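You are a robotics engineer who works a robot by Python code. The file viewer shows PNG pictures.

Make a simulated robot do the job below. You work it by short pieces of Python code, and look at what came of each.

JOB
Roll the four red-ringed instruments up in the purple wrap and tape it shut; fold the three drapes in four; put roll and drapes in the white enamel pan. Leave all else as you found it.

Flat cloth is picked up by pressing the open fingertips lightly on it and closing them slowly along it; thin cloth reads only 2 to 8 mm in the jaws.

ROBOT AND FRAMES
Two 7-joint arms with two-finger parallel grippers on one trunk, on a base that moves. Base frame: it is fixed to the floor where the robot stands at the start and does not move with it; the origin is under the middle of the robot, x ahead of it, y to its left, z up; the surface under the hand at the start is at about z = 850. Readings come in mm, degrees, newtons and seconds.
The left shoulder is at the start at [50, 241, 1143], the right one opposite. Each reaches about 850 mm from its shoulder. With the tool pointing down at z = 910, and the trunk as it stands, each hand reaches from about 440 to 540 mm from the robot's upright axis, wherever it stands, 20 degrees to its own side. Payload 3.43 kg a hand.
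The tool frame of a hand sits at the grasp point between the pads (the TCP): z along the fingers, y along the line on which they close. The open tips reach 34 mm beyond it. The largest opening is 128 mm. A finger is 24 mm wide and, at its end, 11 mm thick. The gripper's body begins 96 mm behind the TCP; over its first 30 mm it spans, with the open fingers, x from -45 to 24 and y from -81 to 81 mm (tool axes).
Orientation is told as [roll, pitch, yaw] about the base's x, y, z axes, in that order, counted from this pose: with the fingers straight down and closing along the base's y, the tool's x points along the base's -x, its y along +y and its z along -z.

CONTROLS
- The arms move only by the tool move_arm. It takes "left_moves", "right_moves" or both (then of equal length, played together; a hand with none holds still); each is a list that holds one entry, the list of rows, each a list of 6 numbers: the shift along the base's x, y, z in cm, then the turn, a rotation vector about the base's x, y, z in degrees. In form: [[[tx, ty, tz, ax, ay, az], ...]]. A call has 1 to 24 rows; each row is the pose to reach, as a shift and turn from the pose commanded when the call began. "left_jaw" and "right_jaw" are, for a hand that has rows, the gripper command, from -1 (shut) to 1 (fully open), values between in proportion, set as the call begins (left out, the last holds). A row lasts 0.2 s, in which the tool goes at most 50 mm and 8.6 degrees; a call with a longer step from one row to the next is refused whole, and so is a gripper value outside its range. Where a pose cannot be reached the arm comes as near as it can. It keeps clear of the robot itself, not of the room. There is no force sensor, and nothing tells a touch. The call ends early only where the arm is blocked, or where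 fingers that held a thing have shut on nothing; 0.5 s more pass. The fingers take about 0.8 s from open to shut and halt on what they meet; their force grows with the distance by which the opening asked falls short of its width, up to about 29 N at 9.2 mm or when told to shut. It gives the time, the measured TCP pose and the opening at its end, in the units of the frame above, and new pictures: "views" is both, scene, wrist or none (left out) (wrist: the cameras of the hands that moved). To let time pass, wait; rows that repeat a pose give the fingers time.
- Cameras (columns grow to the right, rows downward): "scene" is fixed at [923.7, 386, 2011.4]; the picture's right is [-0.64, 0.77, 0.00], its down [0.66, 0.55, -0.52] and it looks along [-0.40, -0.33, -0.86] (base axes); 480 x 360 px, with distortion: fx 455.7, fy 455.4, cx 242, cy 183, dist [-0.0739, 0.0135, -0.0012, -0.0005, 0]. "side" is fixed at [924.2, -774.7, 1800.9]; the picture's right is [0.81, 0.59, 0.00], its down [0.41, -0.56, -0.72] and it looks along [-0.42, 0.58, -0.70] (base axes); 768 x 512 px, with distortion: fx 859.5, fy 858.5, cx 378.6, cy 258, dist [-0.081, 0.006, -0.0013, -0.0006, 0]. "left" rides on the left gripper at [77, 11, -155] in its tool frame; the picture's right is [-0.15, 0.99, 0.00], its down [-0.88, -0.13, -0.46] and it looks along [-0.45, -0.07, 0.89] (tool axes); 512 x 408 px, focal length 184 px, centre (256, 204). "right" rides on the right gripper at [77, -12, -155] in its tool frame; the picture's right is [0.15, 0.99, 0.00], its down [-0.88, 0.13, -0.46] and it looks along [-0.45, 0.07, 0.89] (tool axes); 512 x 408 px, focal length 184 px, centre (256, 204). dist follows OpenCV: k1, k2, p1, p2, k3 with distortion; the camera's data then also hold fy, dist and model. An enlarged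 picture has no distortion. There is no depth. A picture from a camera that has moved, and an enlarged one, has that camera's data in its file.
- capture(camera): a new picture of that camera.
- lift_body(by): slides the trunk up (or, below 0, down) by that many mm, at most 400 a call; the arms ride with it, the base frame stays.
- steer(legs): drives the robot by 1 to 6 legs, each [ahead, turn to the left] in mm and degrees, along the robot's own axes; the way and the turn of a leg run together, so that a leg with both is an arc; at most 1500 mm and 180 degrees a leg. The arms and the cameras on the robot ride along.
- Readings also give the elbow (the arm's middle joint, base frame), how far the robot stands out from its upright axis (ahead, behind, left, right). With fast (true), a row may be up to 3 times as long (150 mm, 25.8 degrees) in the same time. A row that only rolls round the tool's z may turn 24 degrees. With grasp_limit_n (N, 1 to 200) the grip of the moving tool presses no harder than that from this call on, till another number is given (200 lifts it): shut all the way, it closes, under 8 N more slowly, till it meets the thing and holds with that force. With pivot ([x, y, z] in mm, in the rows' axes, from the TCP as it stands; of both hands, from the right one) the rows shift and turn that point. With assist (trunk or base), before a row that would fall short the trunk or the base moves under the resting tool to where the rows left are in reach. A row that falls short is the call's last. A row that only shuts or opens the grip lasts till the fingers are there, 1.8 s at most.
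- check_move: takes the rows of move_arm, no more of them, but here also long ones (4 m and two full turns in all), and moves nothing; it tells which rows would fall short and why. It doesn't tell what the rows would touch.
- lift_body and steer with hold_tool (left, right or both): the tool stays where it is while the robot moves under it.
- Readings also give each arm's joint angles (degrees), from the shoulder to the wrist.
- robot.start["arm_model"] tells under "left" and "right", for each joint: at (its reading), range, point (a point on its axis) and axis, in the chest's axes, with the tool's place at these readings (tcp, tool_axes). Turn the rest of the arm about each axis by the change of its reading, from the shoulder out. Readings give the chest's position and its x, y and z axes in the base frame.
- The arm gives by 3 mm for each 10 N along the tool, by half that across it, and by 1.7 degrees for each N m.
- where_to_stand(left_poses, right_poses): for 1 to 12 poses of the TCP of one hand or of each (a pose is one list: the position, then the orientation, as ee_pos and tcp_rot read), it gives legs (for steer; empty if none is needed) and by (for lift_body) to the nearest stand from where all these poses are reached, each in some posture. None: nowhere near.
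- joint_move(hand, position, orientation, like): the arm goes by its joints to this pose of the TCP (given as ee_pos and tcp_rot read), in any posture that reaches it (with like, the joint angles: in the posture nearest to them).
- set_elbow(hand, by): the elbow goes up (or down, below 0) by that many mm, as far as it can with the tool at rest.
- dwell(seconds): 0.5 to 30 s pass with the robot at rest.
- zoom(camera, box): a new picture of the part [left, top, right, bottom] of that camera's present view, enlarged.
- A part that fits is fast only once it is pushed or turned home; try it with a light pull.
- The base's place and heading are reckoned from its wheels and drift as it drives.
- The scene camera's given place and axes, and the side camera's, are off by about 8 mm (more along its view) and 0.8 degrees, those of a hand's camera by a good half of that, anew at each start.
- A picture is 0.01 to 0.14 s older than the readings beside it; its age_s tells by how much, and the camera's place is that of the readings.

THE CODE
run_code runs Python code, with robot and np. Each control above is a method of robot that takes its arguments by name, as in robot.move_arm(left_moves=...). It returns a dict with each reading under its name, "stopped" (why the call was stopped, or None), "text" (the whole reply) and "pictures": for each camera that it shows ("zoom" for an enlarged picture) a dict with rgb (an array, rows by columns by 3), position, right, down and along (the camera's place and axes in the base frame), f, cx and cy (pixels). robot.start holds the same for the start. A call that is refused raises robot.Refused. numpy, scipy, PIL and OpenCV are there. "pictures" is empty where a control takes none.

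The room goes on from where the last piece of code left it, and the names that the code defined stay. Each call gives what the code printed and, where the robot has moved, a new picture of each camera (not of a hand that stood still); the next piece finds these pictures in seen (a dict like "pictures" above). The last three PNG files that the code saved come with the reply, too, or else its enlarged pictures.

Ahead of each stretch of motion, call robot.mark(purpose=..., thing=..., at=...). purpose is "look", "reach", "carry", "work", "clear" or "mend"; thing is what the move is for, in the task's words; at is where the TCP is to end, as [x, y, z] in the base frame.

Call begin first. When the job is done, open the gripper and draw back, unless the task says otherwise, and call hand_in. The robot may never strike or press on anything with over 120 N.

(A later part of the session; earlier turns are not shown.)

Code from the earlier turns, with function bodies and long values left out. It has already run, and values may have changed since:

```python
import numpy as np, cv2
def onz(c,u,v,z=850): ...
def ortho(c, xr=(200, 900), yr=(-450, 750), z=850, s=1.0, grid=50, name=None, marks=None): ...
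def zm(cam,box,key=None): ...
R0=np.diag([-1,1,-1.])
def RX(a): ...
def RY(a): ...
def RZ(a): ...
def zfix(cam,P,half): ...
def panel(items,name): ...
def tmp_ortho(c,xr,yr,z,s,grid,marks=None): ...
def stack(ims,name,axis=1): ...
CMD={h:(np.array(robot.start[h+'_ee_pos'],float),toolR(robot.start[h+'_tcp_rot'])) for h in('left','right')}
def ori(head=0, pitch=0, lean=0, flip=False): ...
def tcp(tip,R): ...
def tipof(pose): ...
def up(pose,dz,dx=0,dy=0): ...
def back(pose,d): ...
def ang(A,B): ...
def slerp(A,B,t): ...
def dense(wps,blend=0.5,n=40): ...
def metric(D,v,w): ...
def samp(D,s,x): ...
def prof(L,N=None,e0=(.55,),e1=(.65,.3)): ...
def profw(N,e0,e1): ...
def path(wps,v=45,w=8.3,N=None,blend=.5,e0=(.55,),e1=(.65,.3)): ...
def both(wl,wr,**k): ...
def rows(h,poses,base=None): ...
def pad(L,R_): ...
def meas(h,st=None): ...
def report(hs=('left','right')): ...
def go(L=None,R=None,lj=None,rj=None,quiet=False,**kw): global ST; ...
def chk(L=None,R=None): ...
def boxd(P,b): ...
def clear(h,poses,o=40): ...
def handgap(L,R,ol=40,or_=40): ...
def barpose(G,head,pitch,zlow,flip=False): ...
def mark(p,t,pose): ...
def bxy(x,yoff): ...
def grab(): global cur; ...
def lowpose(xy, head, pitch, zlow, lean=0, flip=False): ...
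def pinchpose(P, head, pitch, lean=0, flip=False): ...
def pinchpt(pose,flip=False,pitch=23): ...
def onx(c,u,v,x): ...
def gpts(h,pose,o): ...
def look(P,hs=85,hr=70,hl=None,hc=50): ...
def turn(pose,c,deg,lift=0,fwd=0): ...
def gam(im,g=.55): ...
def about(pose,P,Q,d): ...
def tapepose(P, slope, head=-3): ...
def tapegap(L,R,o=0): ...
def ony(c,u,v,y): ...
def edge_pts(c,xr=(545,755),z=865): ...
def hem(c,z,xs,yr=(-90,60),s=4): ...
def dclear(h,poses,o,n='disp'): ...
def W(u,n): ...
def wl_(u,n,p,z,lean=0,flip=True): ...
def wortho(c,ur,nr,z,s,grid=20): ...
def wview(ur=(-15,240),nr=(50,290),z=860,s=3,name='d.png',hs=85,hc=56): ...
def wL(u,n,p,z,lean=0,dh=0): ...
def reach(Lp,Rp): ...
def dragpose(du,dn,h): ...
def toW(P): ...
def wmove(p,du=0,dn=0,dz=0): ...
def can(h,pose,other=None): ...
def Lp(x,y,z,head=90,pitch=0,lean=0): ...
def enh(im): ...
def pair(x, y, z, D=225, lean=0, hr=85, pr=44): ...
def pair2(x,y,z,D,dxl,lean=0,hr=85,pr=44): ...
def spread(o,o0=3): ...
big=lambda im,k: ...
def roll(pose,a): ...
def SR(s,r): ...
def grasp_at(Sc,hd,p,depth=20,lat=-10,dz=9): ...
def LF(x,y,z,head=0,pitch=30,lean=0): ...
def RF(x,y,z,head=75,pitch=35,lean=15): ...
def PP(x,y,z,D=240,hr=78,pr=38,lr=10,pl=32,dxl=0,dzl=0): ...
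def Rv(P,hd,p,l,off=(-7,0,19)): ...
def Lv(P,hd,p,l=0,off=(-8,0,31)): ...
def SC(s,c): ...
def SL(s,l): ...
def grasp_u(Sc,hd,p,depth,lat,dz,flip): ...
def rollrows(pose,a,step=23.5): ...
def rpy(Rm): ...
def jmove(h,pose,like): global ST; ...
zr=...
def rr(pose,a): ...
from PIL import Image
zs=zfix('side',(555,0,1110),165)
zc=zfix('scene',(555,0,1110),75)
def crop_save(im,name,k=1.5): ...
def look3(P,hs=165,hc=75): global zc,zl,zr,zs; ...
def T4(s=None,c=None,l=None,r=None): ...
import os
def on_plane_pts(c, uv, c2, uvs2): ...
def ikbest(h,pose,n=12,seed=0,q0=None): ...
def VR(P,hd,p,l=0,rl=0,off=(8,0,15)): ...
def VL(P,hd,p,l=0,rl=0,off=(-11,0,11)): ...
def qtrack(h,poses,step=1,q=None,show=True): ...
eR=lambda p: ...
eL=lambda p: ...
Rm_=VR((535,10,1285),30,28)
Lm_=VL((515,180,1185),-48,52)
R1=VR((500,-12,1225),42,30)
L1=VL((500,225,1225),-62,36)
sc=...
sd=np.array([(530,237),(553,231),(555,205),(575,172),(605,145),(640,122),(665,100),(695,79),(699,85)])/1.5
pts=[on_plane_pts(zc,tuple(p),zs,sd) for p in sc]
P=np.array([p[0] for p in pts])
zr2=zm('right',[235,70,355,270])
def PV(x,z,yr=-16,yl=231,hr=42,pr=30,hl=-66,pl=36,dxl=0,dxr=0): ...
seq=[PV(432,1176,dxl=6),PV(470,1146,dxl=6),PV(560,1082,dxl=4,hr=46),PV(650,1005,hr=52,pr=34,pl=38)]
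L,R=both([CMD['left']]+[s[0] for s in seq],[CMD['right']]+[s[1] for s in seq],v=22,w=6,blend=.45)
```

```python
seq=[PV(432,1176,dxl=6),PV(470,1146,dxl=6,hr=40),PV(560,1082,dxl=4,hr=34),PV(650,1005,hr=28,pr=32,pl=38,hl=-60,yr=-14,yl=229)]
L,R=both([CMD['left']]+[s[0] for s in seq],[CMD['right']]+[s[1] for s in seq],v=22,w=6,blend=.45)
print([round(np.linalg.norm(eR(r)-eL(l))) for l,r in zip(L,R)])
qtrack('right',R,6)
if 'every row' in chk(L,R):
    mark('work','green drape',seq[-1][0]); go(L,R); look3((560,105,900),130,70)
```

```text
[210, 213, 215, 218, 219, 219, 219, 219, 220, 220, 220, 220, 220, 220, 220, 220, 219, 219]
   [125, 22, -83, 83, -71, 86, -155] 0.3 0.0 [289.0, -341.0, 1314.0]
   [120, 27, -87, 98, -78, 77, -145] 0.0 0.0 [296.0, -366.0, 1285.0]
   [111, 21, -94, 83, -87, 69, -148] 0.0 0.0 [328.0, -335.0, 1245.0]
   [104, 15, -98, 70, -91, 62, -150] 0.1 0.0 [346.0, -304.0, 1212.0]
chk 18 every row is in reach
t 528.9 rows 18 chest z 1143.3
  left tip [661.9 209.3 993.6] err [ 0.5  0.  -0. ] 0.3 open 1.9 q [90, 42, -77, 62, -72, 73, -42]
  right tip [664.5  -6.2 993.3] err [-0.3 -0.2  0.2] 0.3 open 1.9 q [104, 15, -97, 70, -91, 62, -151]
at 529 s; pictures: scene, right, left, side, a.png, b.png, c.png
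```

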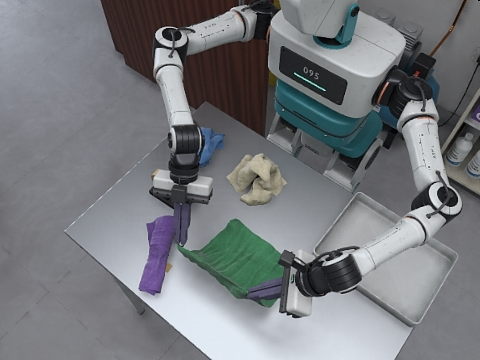

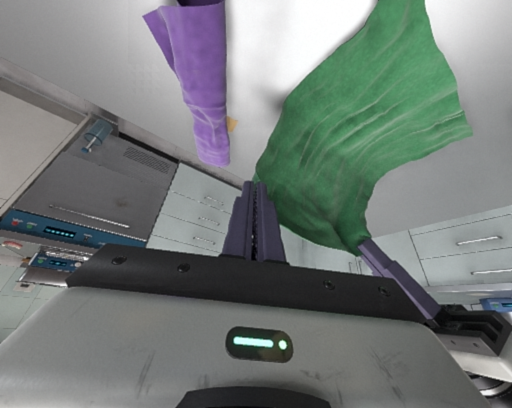

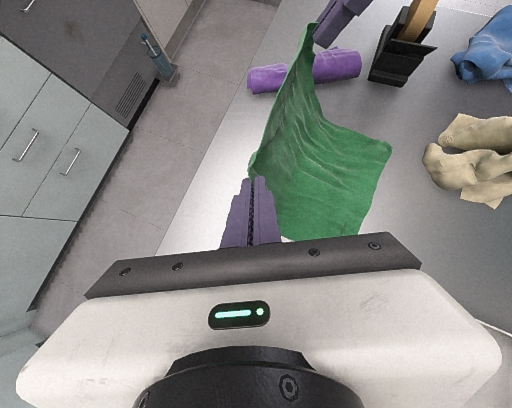

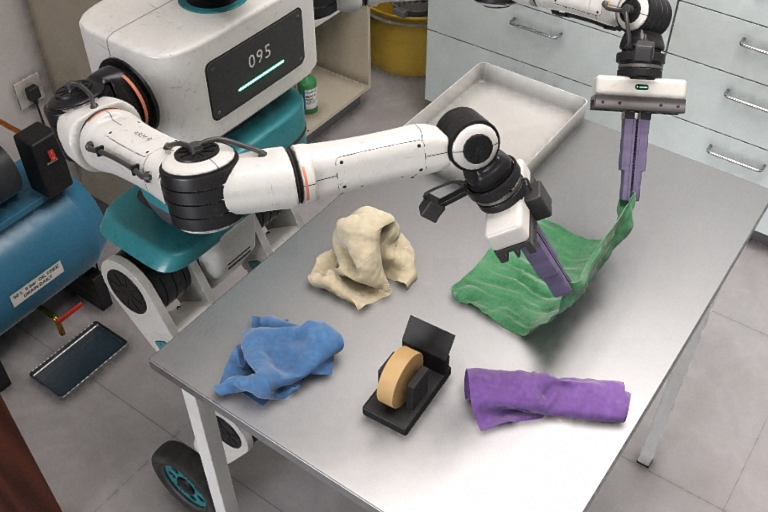

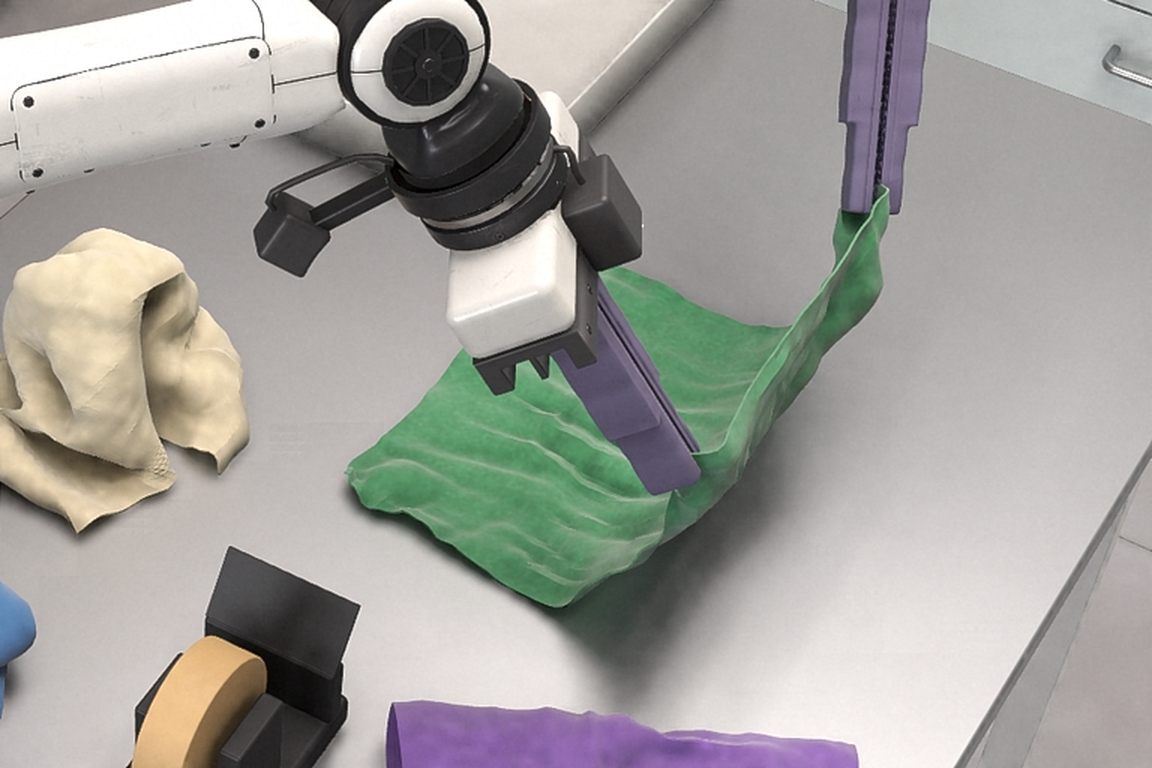

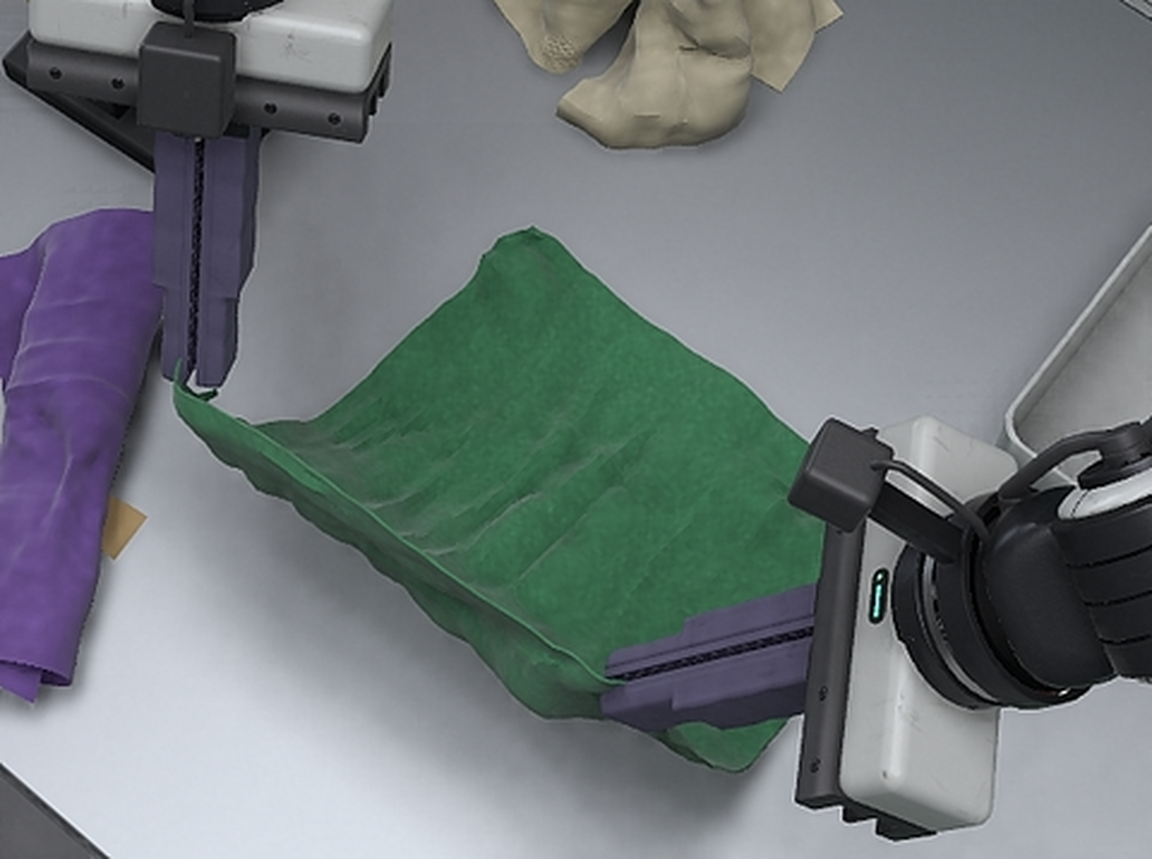

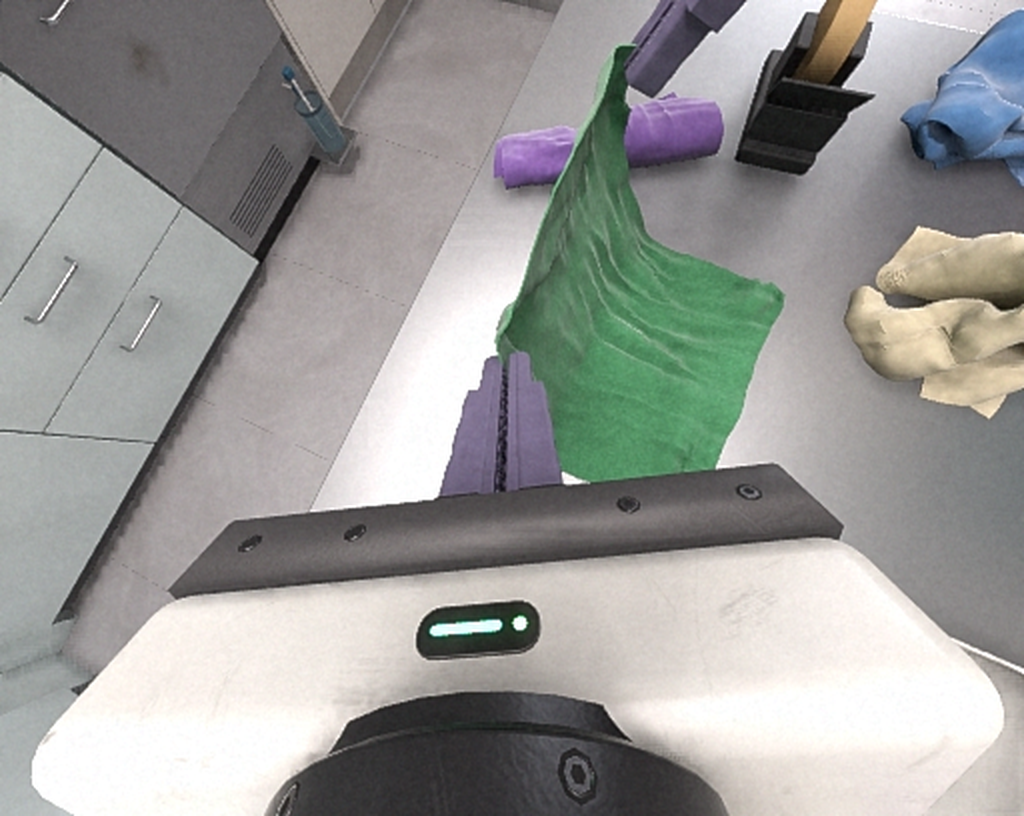

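```python
print('BR',T4((347,472),(533,227),(783,295)), onz(zc,533/2.4,227/2.4,853), onz(zc,485/2.4,255/2.4,853))
print('BL',onz(zr,472,135,853), onz(zr,464,110,853))
ims=[tmp_ortho(c,(420,700),(-60,300),853,2.2,20) for c in (zs,zc,zr)]; os.remove('/tmp/_t.png'); stack(ims,'/tmp/a.png')
```

```text
BR (array([482.7,  16.6, 860.9]), array([0.5, 1.9, 2. ])) [478.26237925  12.46972783 853.        ] [503.40131518   4.17509884 853.        ]
BL [492.30937659 259.71333478 853.        ] [488.75515155 200.99305135 853.        ]
at 529 s; pictures: none, as the robot has not moved
```

View /tmp/a.png

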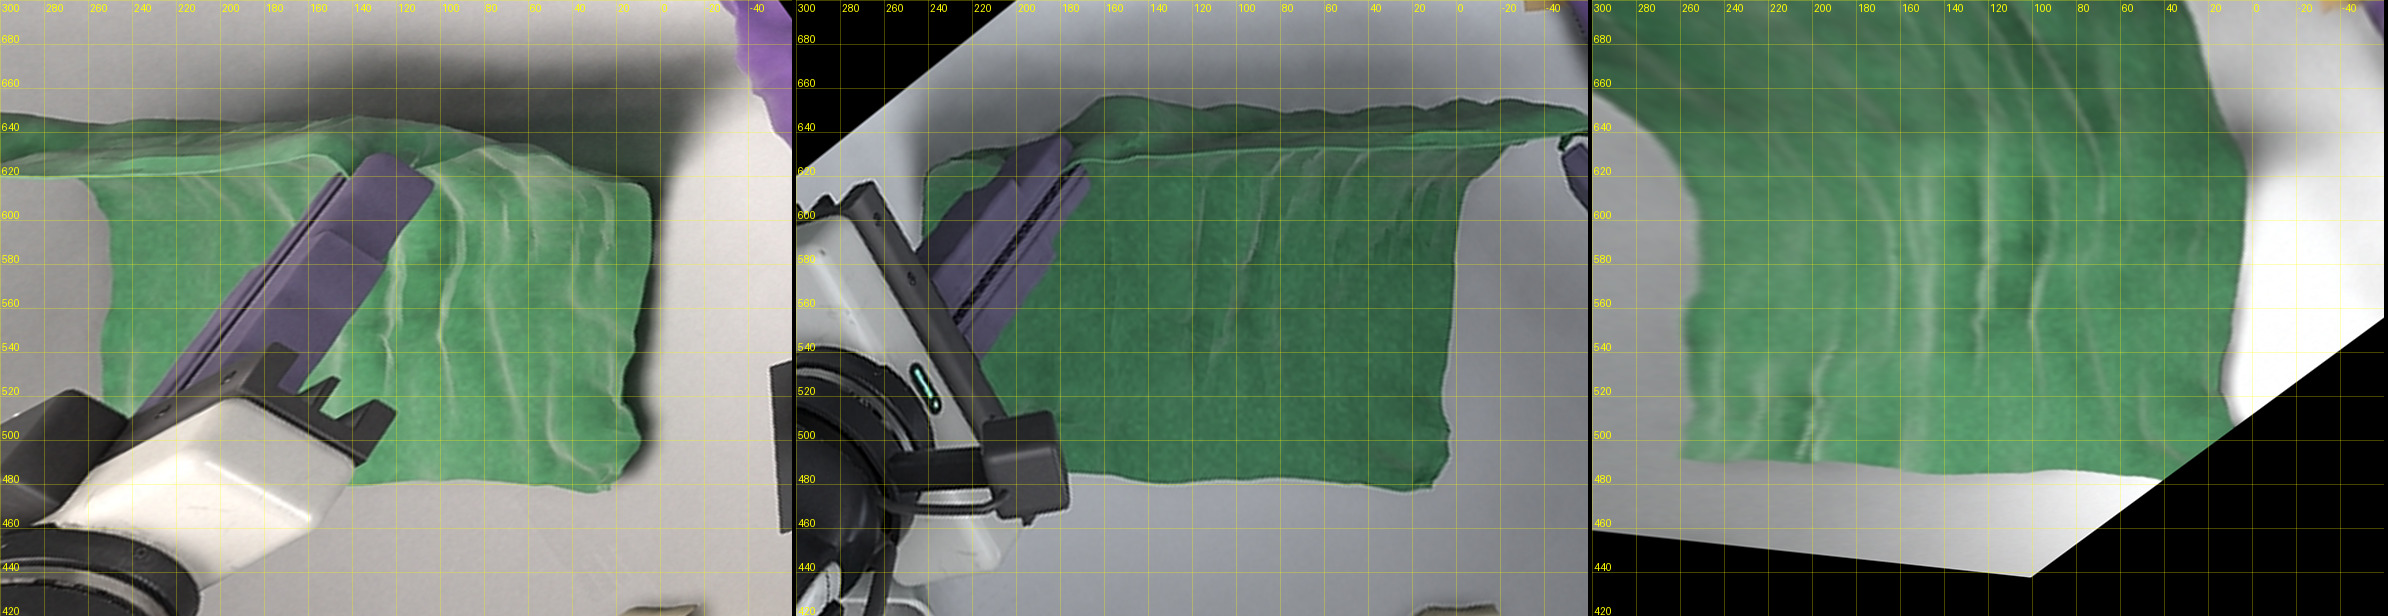

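```python
def PV2(xr,xl,z,yr,yl,hr,pr,lr,hl,pl,ll): return VL((xl,yl,z),hl,pl,ll),VR((xr,yr,z),hr,pr,lr)
seq=[PV2(598,602,992,-5,239,34,30,5,-64,36,-5),PV2(528,535,938,4,249,42,28,16,-68,32,-16),PV2(486,495,884,6,253,46,26,24,-70,30,-26)]
L,R=both([CMD['left']]+[s[0] for s in seq],[CMD['right']]+[s[1] for s in seq],v=20,w=6,blend=.5)
print([round(np.linalg.norm(eR(r)-eL(l))) for l,r in zip(L,R)])
qtrack('right',R,6); qtrack('left',L,6); chk(L,R); clear('right',R,16); clear('left',L,16); print(tipof(L[-1]),tipof(R[-1]))
```

```text
[219, 218, 217, 216, 215, 214, 213, 212, 212, 212, 211, 211, 211]
   [104, 16, -98, 73, -92, 63, -150] 0.2 0.0 [345.0, -308.0, 1214.0]
   [107, 17, -105, 98, -105, 65, -137] 0.0 0.0 [340.0, -314.0, 1225.0]
   [105, 10, -113, 110, -120, 70, -122] 0.1 0.0 [350.0, -279.0, 1212.0]
   [105, 10, -113, 110, -120, 70, -122] 0.1 0.0 [350.0, -279.0, 1212.0]
   [90, 44, -77, 66, -72, 72, -41] 0.0 0.0 [287.0, 442.0, 1146.0]
   [85, 63, -81, 101, -85, 60, -35] 0.0 0.0 [207.0, 509.0, 1132.0]
   [77, 74, -87, 122, -111, 46, -24] 0.2 0.0 [151.0, 534.0, 1120.0]
   [77, 74, -87, 122, -111, 46, -24] 0.2 0.0 [151.0, 534.0, 1120.0]
chk 13 every row is in reach
right clear {'fing-table': (8.8, 12), 'fing-beige': (1.9, 12), 'body-beige': (4.6, 12)}
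left clear {'fing-table': (7.0, 12), 'fing-pan': (11.1, 12), 'body-pan': (24.8, 12)}
[508.13091811 235.40356412 871.04066229] [500.75105422  13.32958314 871.60308061]
at 529 s; pictures: scene, side
```

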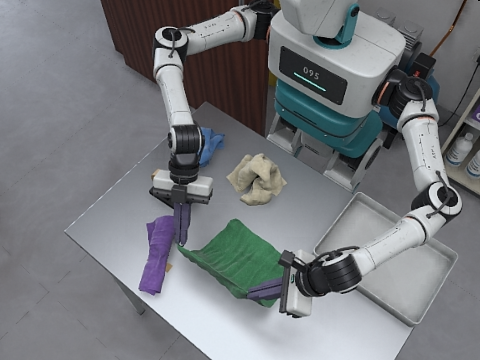

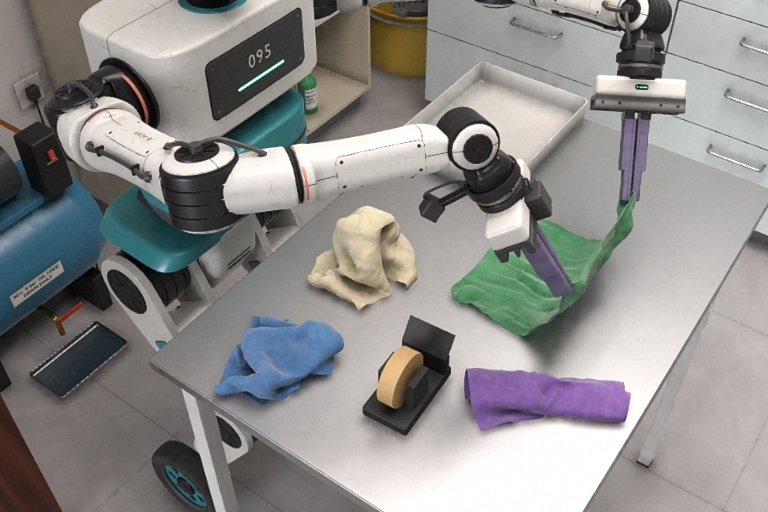

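```python
seq=[PV2(598,602,992,-5,240,36,30,5,-64,36,-5),PV2(528,535,938,3,251,50,27,14,-68,32,-16),PV2(487,496,883,5,256,62,24,20,-72,30,-24)]
L,R=both([CMD['left']]+[s[0] for s in seq],[CMD['right']]+[s[1] for s in seq],v=20,w=6,blend=.5)
print([round(np.linalg.norm(eR(r)-eL(l))) for l,r in zip(L,R)])
clear('right',R,16); clear('left',L,16)
if 'every row' in chk(L,R):
    mark('work','green drape',seq[-1][0]); go(L,R); look3((560,125,870),100,55)
```

```text
[219, 218, 217, 217, 216, 215, 214, 214, 214, 213, 213, 213, 213]
right clear {'fing-table': (8.4, 12), 'fing-beige': (7.9, 12), 'body-beige': (13.1, 12)}
left clear {'fing-table': (6.3, 12), 'fing-pan': (13.0, 12), 'body-pan': (27.5, 12)}
chk 13 every row is in reach
t 532.4 rows 13 chest z 1142.4
  left tip [507.9 237.2 869.6] err [-0.2 -0.6 -0.2] 0.2 open 1.9 q [78, 74, -88, 119, -105, 46, -30]
  right tip [497.6  15.8 869.4] err [-0.7 -0.1 -0.3] 0.2 open 1.9 q [103, 19, -111, 110, -116, 60, -144]
at 532 s; pictures: scene, right, left, side, a.png, b.png, c.png
```

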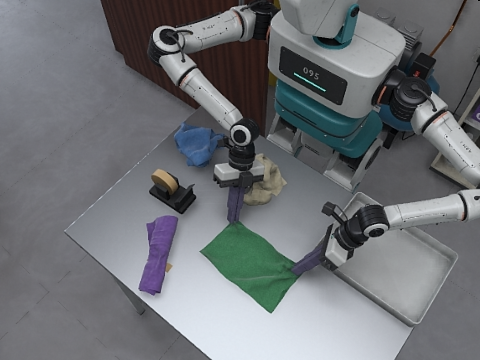

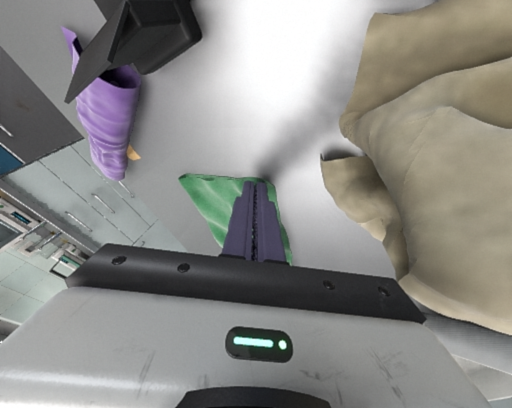

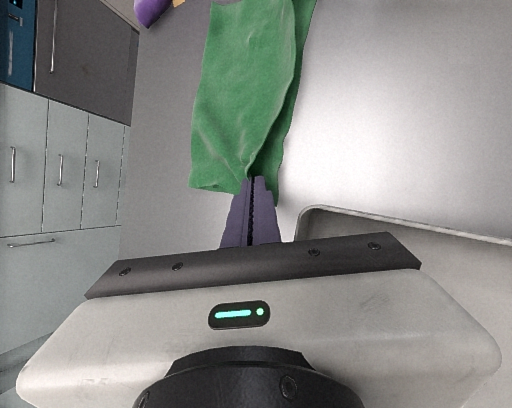

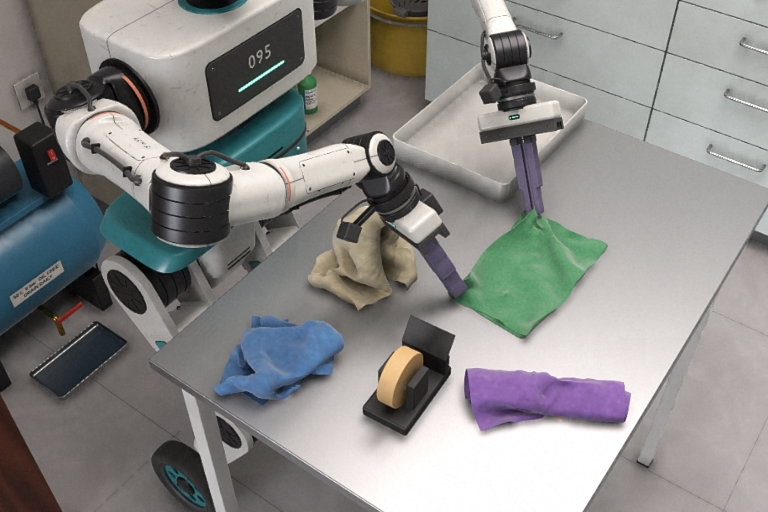

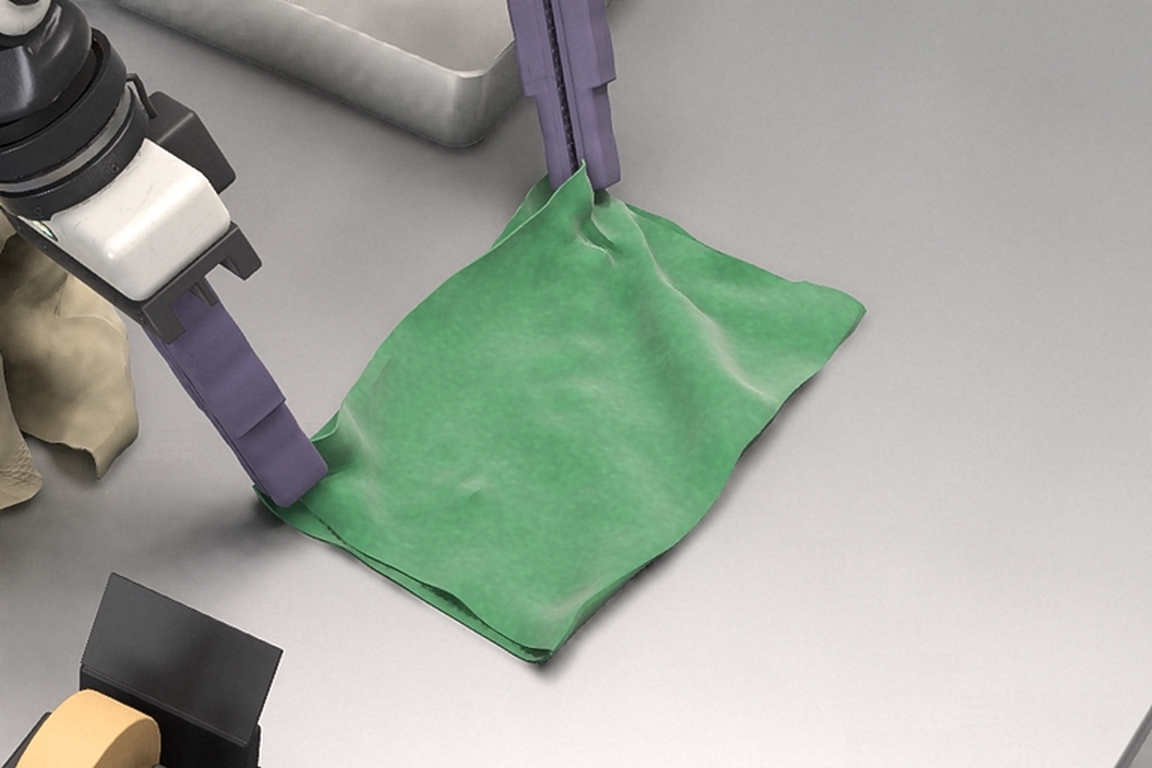

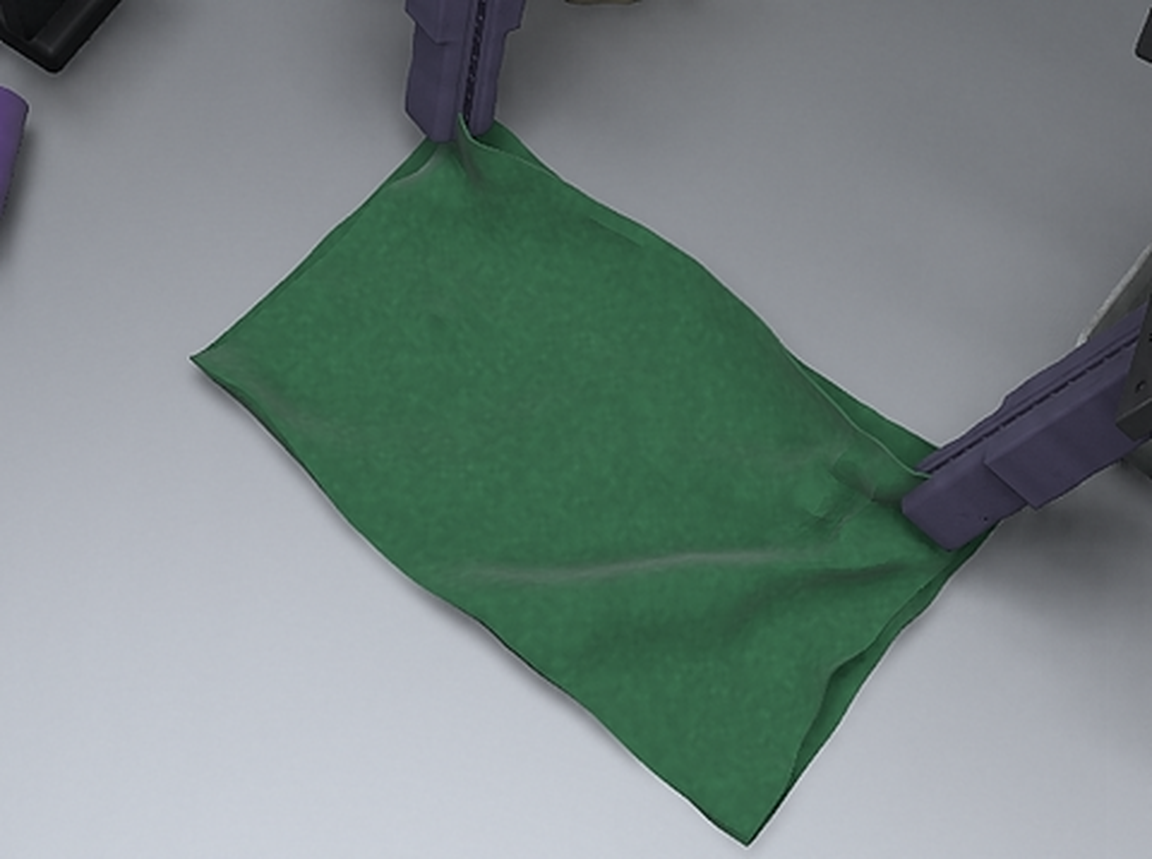

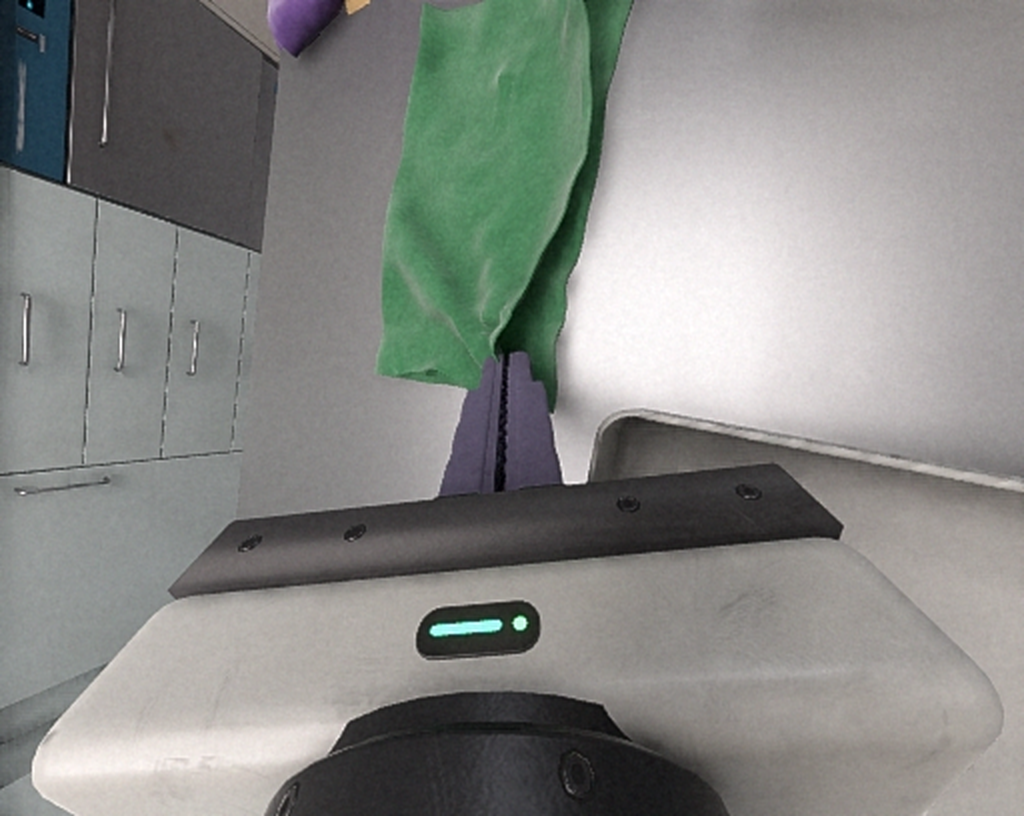

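```python
Lr=up(back(CMD['left'],34),2,-6,6); Rr_=up(back(CMD['right'],34),4,-4,-6)
Lh=LF(622,130,880,0,0); Rh=Lp(497,130,880,0,0)
for hd,p in [(0,0),(0,4),(0,8)]:
    Rh=Lp(497,130,880,hd,p)
    L,R=both([CMD['left'],Lr,LF(570,215,935,-35,15),Lh],[CMD['right'],Rr_,Lp(480,70,935,25,12),Rh])
    handgap(L,R,72,72); chk(L,R); 
qtrack('right',R,5); qtrack('left',L,5);
```

```text
handgap (np.float64(20.0), 11, 'wrist', 'wrist')
chk 13 left hand would fall short: row 13 (row 13: the arm would meet the other arm; short by 5.0 mm and 1.0 degrees; another posture of the arm reaches the last pose; with assist the robot looks for a place from which the rows are in reach)
handgap (np.float64(24.0), 8, 'body', 'body')
chk 13 every row is in reach
handgap (np.float64(27.3), 8, 'body', 'body')
chk 13 every row is in reach
   [105, 20, -110, 113, -115, 61, -144] 0.0 0.0 [339.0, -332.0, 1213.0]
   [106, 9, -101, 95, -91, 73, -131] 0.0 0.0 [348.0, -272.0, 1226.0]
   [101, -10, -102, 66, -83, 79, -111] 0.0 0.0 [348.0, -170.0, 1196.0]
   [99, -14, -103, 58, -82, 79, -108] 0.2 0.0 [342.0, -145.0, 1184.0]
   [79, 78, -86, 122, -101, 48, -32] 0.0 0.0 [134.0, 540.0, 1128.0]
   [90, 52, -83, 99, -95, 78, 4] 0.0 0.0 [258.0, 472.0, 1145.0]
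   [91, 19, -88, 57, -92, 90, 31] 0.1 0.0 [350.0, 321.0, 1147.0]
   [90, 10, -88, 43, -91, 91, 33] 0.0 0.0 [359.0, 275.0, 1144.0]
at 532 s; pictures: scene, side
```

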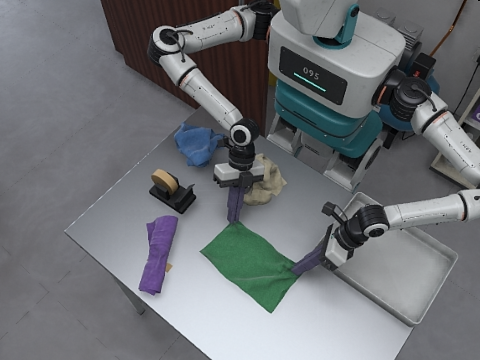

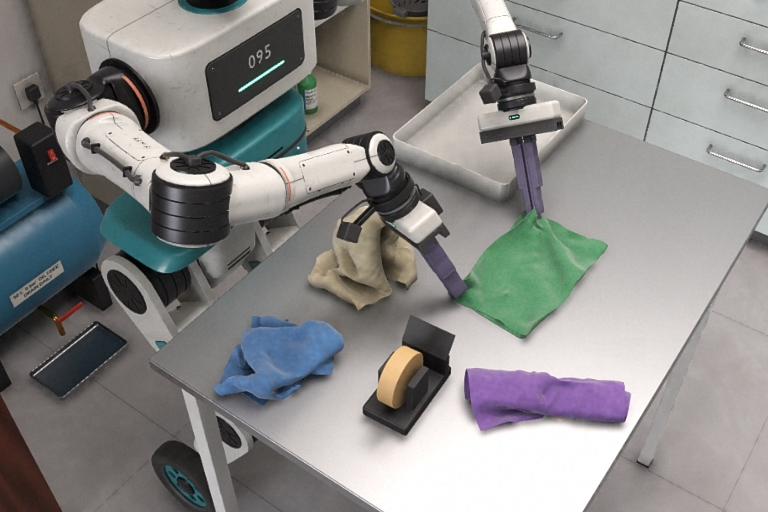

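```python
def pair(c,z,phi,lean,pr=4,pl=0,D=125,rflip=False):
    d=np.array([np.cos(np.radians(phi)),np.sin(np.radians(phi))]); c=np.array(c,float)
    Rl=RZ(phi)@RX(-lean)@RY(pl)@R0@RZ(180); Rr=ori(phi,pr,lean,rflip)
    return tcp((*(c+d*D/2),z),Rl),tcp((*(c-d*D/2),z),Rr)
Rh=Lp(497,130,880,0,4)
L0,R0_=both([CMD['left'],Lr,LF(570,215,935,-35,15),Lh],[CMD['right'],Rr_,Lp(480,70,935,25,12),Rh])
ql=qtrack('left',L0,show=False); qr=qtrack('right',R0_,show=False)
for phi,c1 in [(60,(500,190)),(75,(500,190)),(90,(500,200))]:
    dd=np.array([np.cos(np.radians(phi+90)),np.sin(np.radians(phi+90))]); c1=np.array(c1)
    seq=[pair((560,130),852,0,0),pair((560,130),920,10,0,8),pair(c1-dd*115,962,phi,22,14,4),pair(c1-dd*60,925,phi,35,14,4),pair(c1,866,phi,42,14,4)]
    L,R=both([s[0] for s in seq],[s[1] for s in seq]); print(phi); qtrack('right',R,4,qr); qtrack('left',L,8,ql); handgap(L,R,10,10); chk(L0[::3]+[L0[-1]]+L,R0_[::3]+[R0_[-1]]+R)
```

```text
60
   [98, -14, -102, 56, -81, 80, -115] 0.0 0.0 [343.0, -145.0, 1178.0]
   [106, -8, -101, 66, -86, 80, -140] 0.0 0.0 [343.0, -176.0, 1221.0]
   [110, -5, -106, 79, -98, 74, -156] 0.0 0.0 [341.0, -193.0, 1241.0]
   [92, -20, -106, 85, -126, 93, -136] 0.1 0.0 [335.0, -117.0, 1146.0]
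   [92, -20, -106, 85, -126, 93, -136] 0.1 0.0 [335.0, -117.0, 1146.0]
   [90, 11, -88, 43, -91, 91, 36] 0.0 0.0 [358.0, 278.0, 1142.0]
   [88, 48, -79, 89, -93, 71, 100] 0.1 0.0 [273.0, 457.0, 1137.0]
   [70, 74, -82, 115, -106, 40, 103] 0.0 0.0 [150.0, 533.0, 1110.0]
handgap (np.float64(43.7), 0, 'wrist', 'wrist')
chk 19 every row is in reach
75
   [98, -14, -102, 55, -81, 80, -115] 0.0 0.0 [343.0, -145.0, 1178.0]
   [104, -10, -101, 62, -85, 79, -142] 0.0 0.0 [344.0, -170.0, 1214.0]
   [104, -3, -98, 68, -96, 74, -169] 7.9 3.3 [350.0, -205.0, 1213.0]
   [120, -16, -124, 93, -106, 56, -141] 0.1 0.0 [310.0, -138.0, 1278.0]
   [115, -20, -124, 96, -115, 63, -132] 0.0 0.0 [314.0, -119.0, 1252.0]
   [90, 10, -88, 43, -91, 91, 36] 0.0 0.0 [358.0, 278.0, 1142.0]
   [93, 38, -82, 76, -92, 81, 101] 0.0 0.0 [306.0, 416.0, 1158.0]
   [73, 75, -87, 125, -129, 47, 138] 0.0 0.0 [147.0, 535.0, 1114.0]
handgap (np.float64(40.8), 4, 'body', 'body')
chk 21 right hand would fall short: row 16, 17 (row 16: joint 7 at its end (1 is at the shoulder); short by 7.0 mm and 8.0 degrees; another posture of the arm reaches the last pose; with assist the robot looks for a place from which the rows are in reach)
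90
   [98, -14, -102, 55, -81, 80, -115] 0.0 0.0 [343.0, -145.0, 1178.0]
   [103, -11, -100, 59, -84, 79, -143] 0.0 0.0 [343.0, -162.0, 1208.0]
   [97, -4, -88, 62, -104, 78, -169] 48.8 10.1 [356.0, -202.0, 1183.0]
   [122, 2, -121, 81, -101, 45, -169] 121.9 21.6 [318.0, -236.0, 1300.0]
   [123, -20, -134, 100, -121, 42, -132] 0.0 0.0 [297.0, -121.0, 1289.0]
   [123, -20, -134, 100, -121, 42, -132] 0.0 0.0 [297.0, -121.0, 1289.0]
   [90, 10, -88, 43, -91, 91, 36] 0.0 0.0 [358.0, 278.0, 1141.0]
   [93, 38, -83, 76, -93, 84, 101] 0.0 0.0 [305.0, 417.0, 1160.0]
   [76, 72, -92, 132, -143, 61, 163] 0.0 0.0 [159.0, 531.0, 1115.0]
   [76, 72, -92, 132, -143, 61, 163] 0.0 0.0 [159.0, 531.0, 1115.0]
handgap (np.float64(31.2), 5, 'body', 'body')
chk 23 right hand would fall short: row 15, 16, 17, 18, 19, 20 (row 15: joint 7 at its end (1 is at the shoulder); short by 6.0 mm and 4.0 degrees; another posture of the arm reaches the last pose; with assist the robot looks for a place from which the rows are in reach)
at 532 s; pictures: scene, side
```

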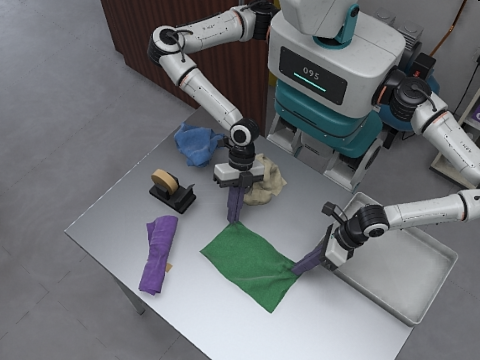

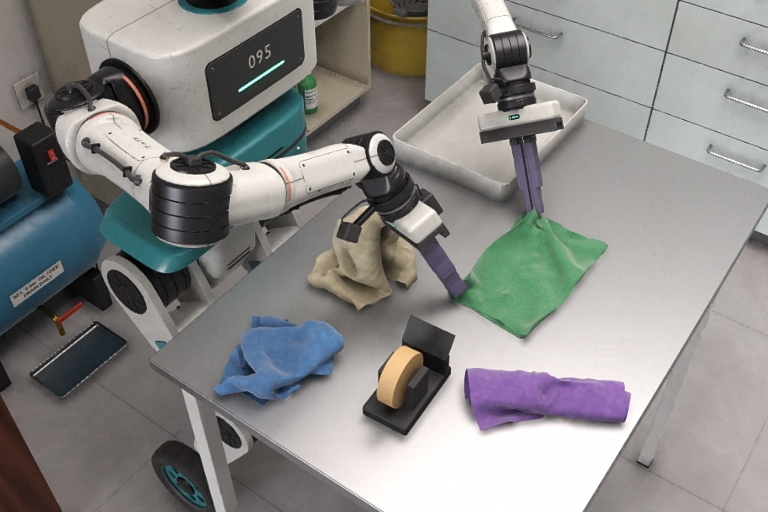

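```python
mark('clear','green drape',Lr)
go([CMD['left'],(0.5*(CMD['left'][0]+Lr[0]),Lr[1]),Lr],[CMD['right'],(0.5*(CMD['right'][0]+Rr_[0]),Rr_[1]),Rr_],lj=16,rj=16)
look3((560,125,860),100,55)
def orth(xr,yr,z=855,s=2.0,cams=None,name='/tmp/o.png'):
    ims=[]
    for c in cams or (zs,zc):
        ortho(c,xr=xr,yr=yr,z=z,s=s,grid=20,name=name); ims.append(np.array(Image.open(name)))
    stack(ims,name)
orth((440,680),(-30,290),s=2.4)
```

```text
t 534.0 rows 3 chest z 1142.4
  left tip [485.8 255.6 898.9] err [ 0.3 -0.6  0.2] 0.2 open 15.9 q [80, 80, -85, 123, -99, 49, -34]
  right tip [478.4   2.8 903.1] err [-0.1  0.   0.2] 0.2 open 15.9 q [107, 22, -109, 116, -112, 62, -143]
at 534 s; pictures: scene, right, left, side, b.png, c.png, o.png
```

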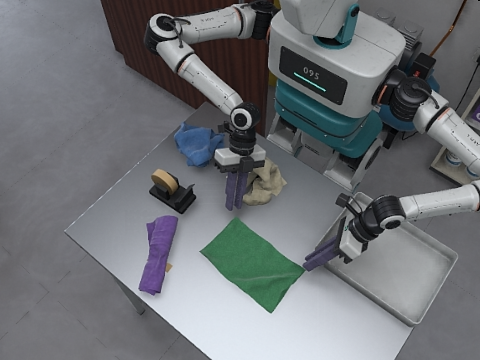

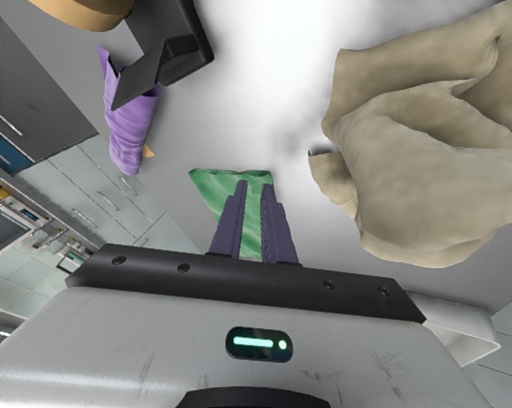

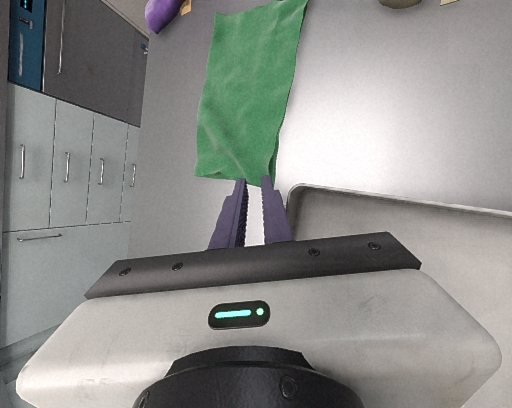

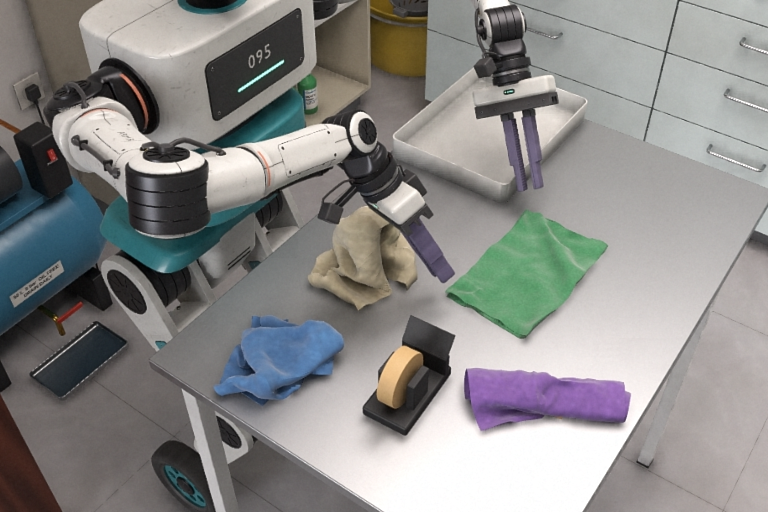

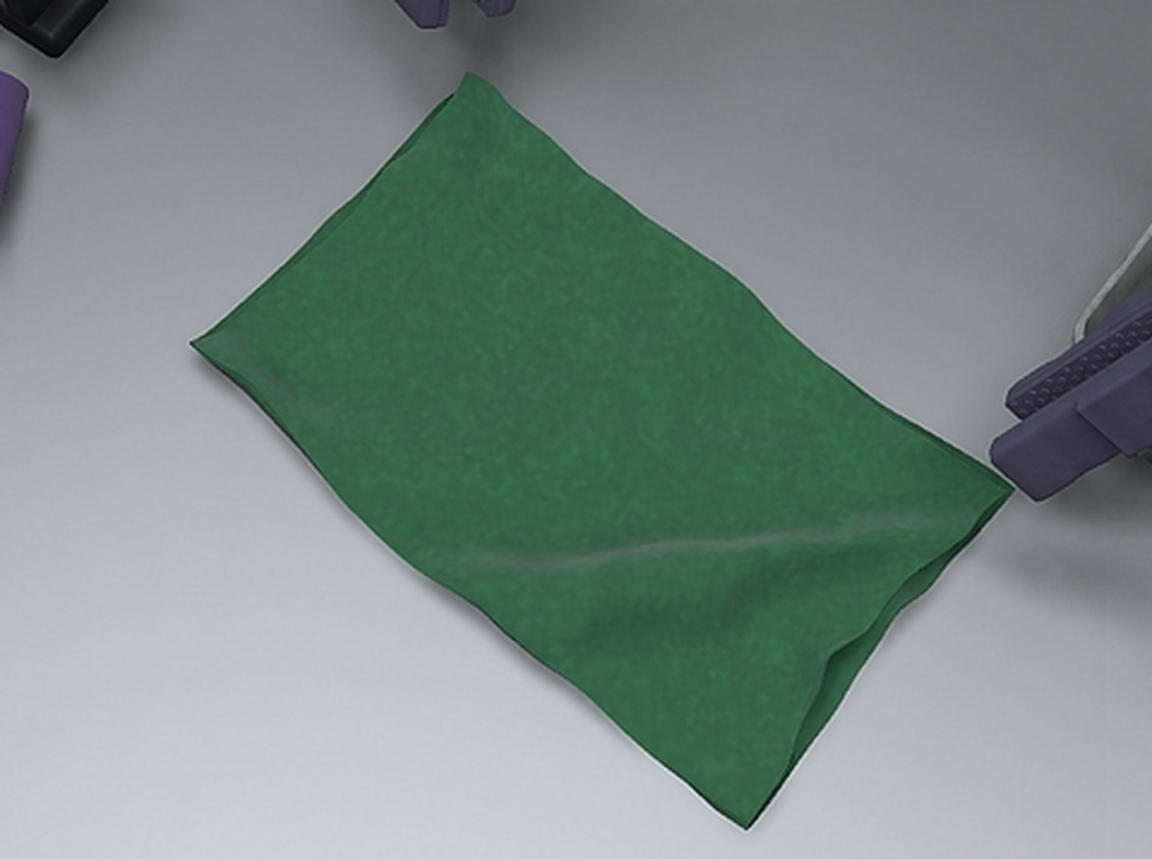

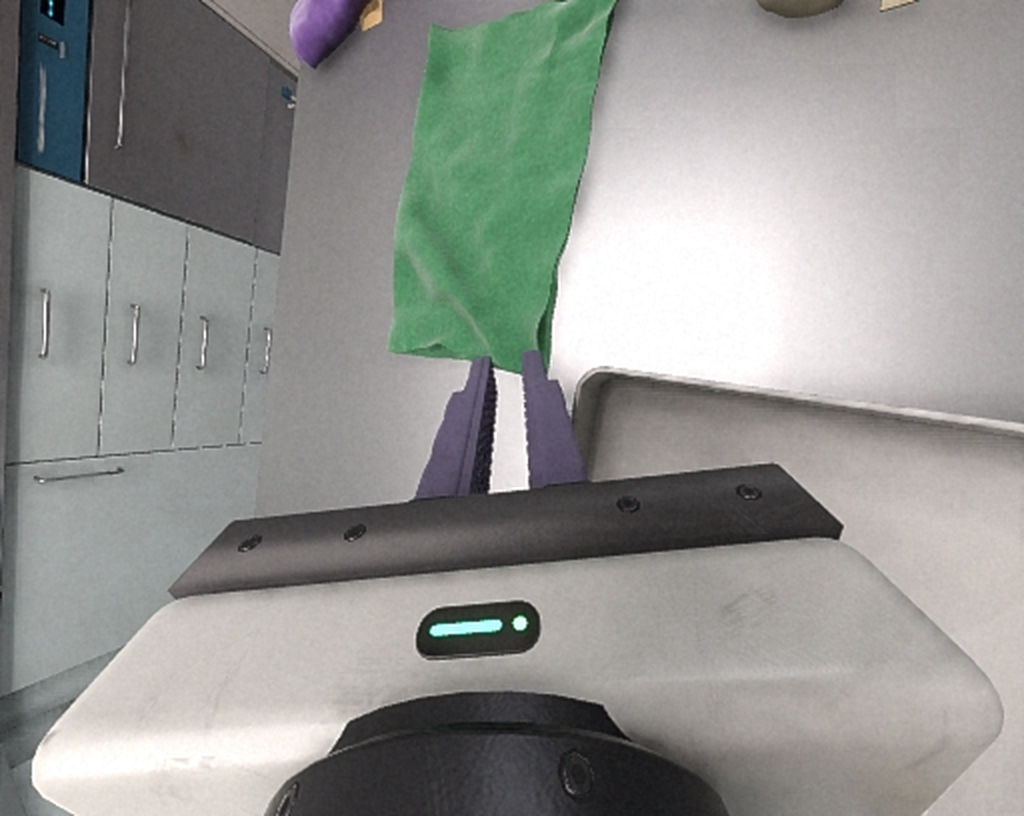

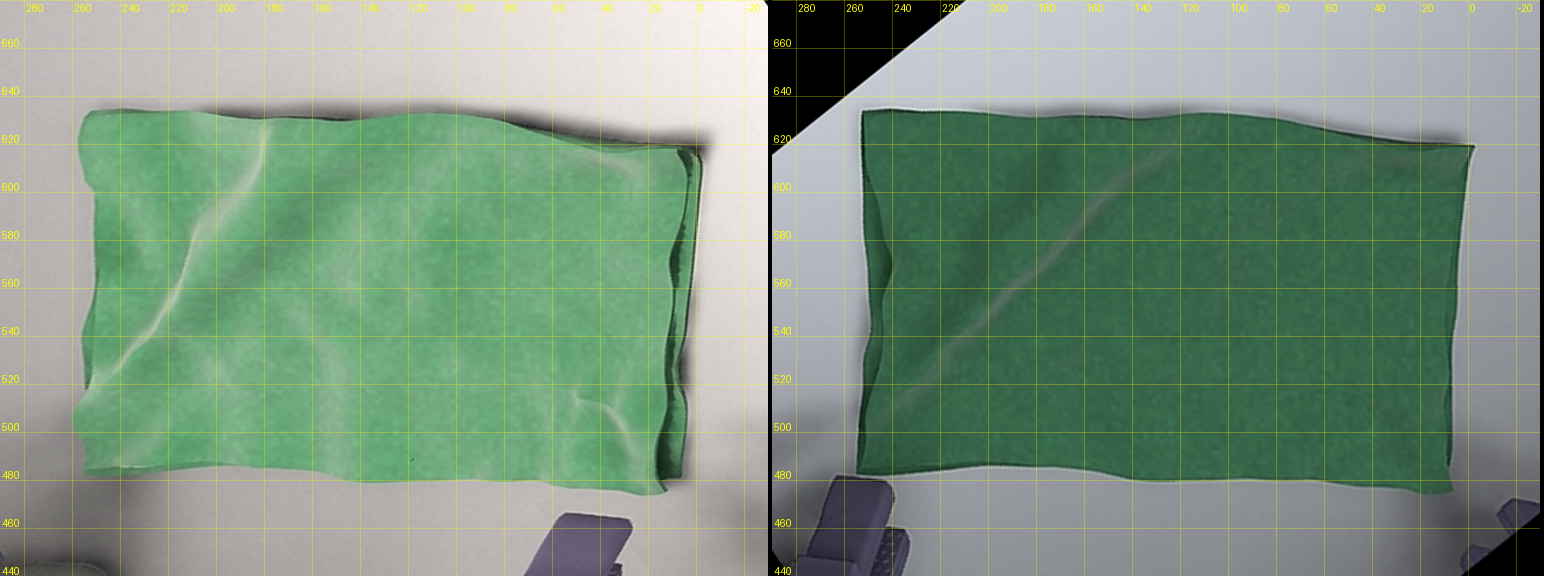

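```python
Lg=tcp((619,127,851.0),RZ(-2)@RY(0.5)@R0@RZ(180)); Rg=Lp(495,131,851.6,-2,3.5)
L,R=both([CMD['left'],LF(575,200,925,-30,12),up(Lg,34),up(Lg,10),Lg],[CMD['right'],Lp(480,70,920,22,12),up(Rg,34),up(Rg,10),Rg],e1=(.6,.35,.18,.1))
handgap(L,R,72,72); clear('right',R[:-5],72); clear('left',L[:-5],72)
print([round(tipof(p)[2]) for p in L],[round(tipof(p)[2]) for p in R])
if 'every row' in chk(L,R):
    mark('reach','green drape',Lg); go(L,R,lj=74,rj=74); look3((560,125,860),100,55)
```

```text
handgap (np.float64(18.8), 8, 'body', 'body')
right clear {'fing-beige': (0.0, 0)}
left clear {'fing-table': (27.4, 0), 'fing-pan': (0.0, 0)}
[901, 904, 908, 911, 915, 918, 919, 916, 910, 900, 890, 877, 863, 855, 851] [904, 906, 909, 911, 913, 916, 916, 913, 907, 899, 890, 874, 862, 855, 852]
chk 15 every row is in reach
t 537.3 rows 15 chest z 1142.7
  left tip [618.7 126.7 852.1] err [-0.4 -0.2  1.1] 0.3 open 74.0 q [88, 10, -90, 43, -91, 89, 31]
  right tip [494.9 131.4 853.8] err [-0.1  0.3  2.2] 0.1 open 73.6 q [94, -17, -103, 51, -81, 81, -111]
at 537 s; pictures: scene, right, left, side, a.png, b.png, c.png
```

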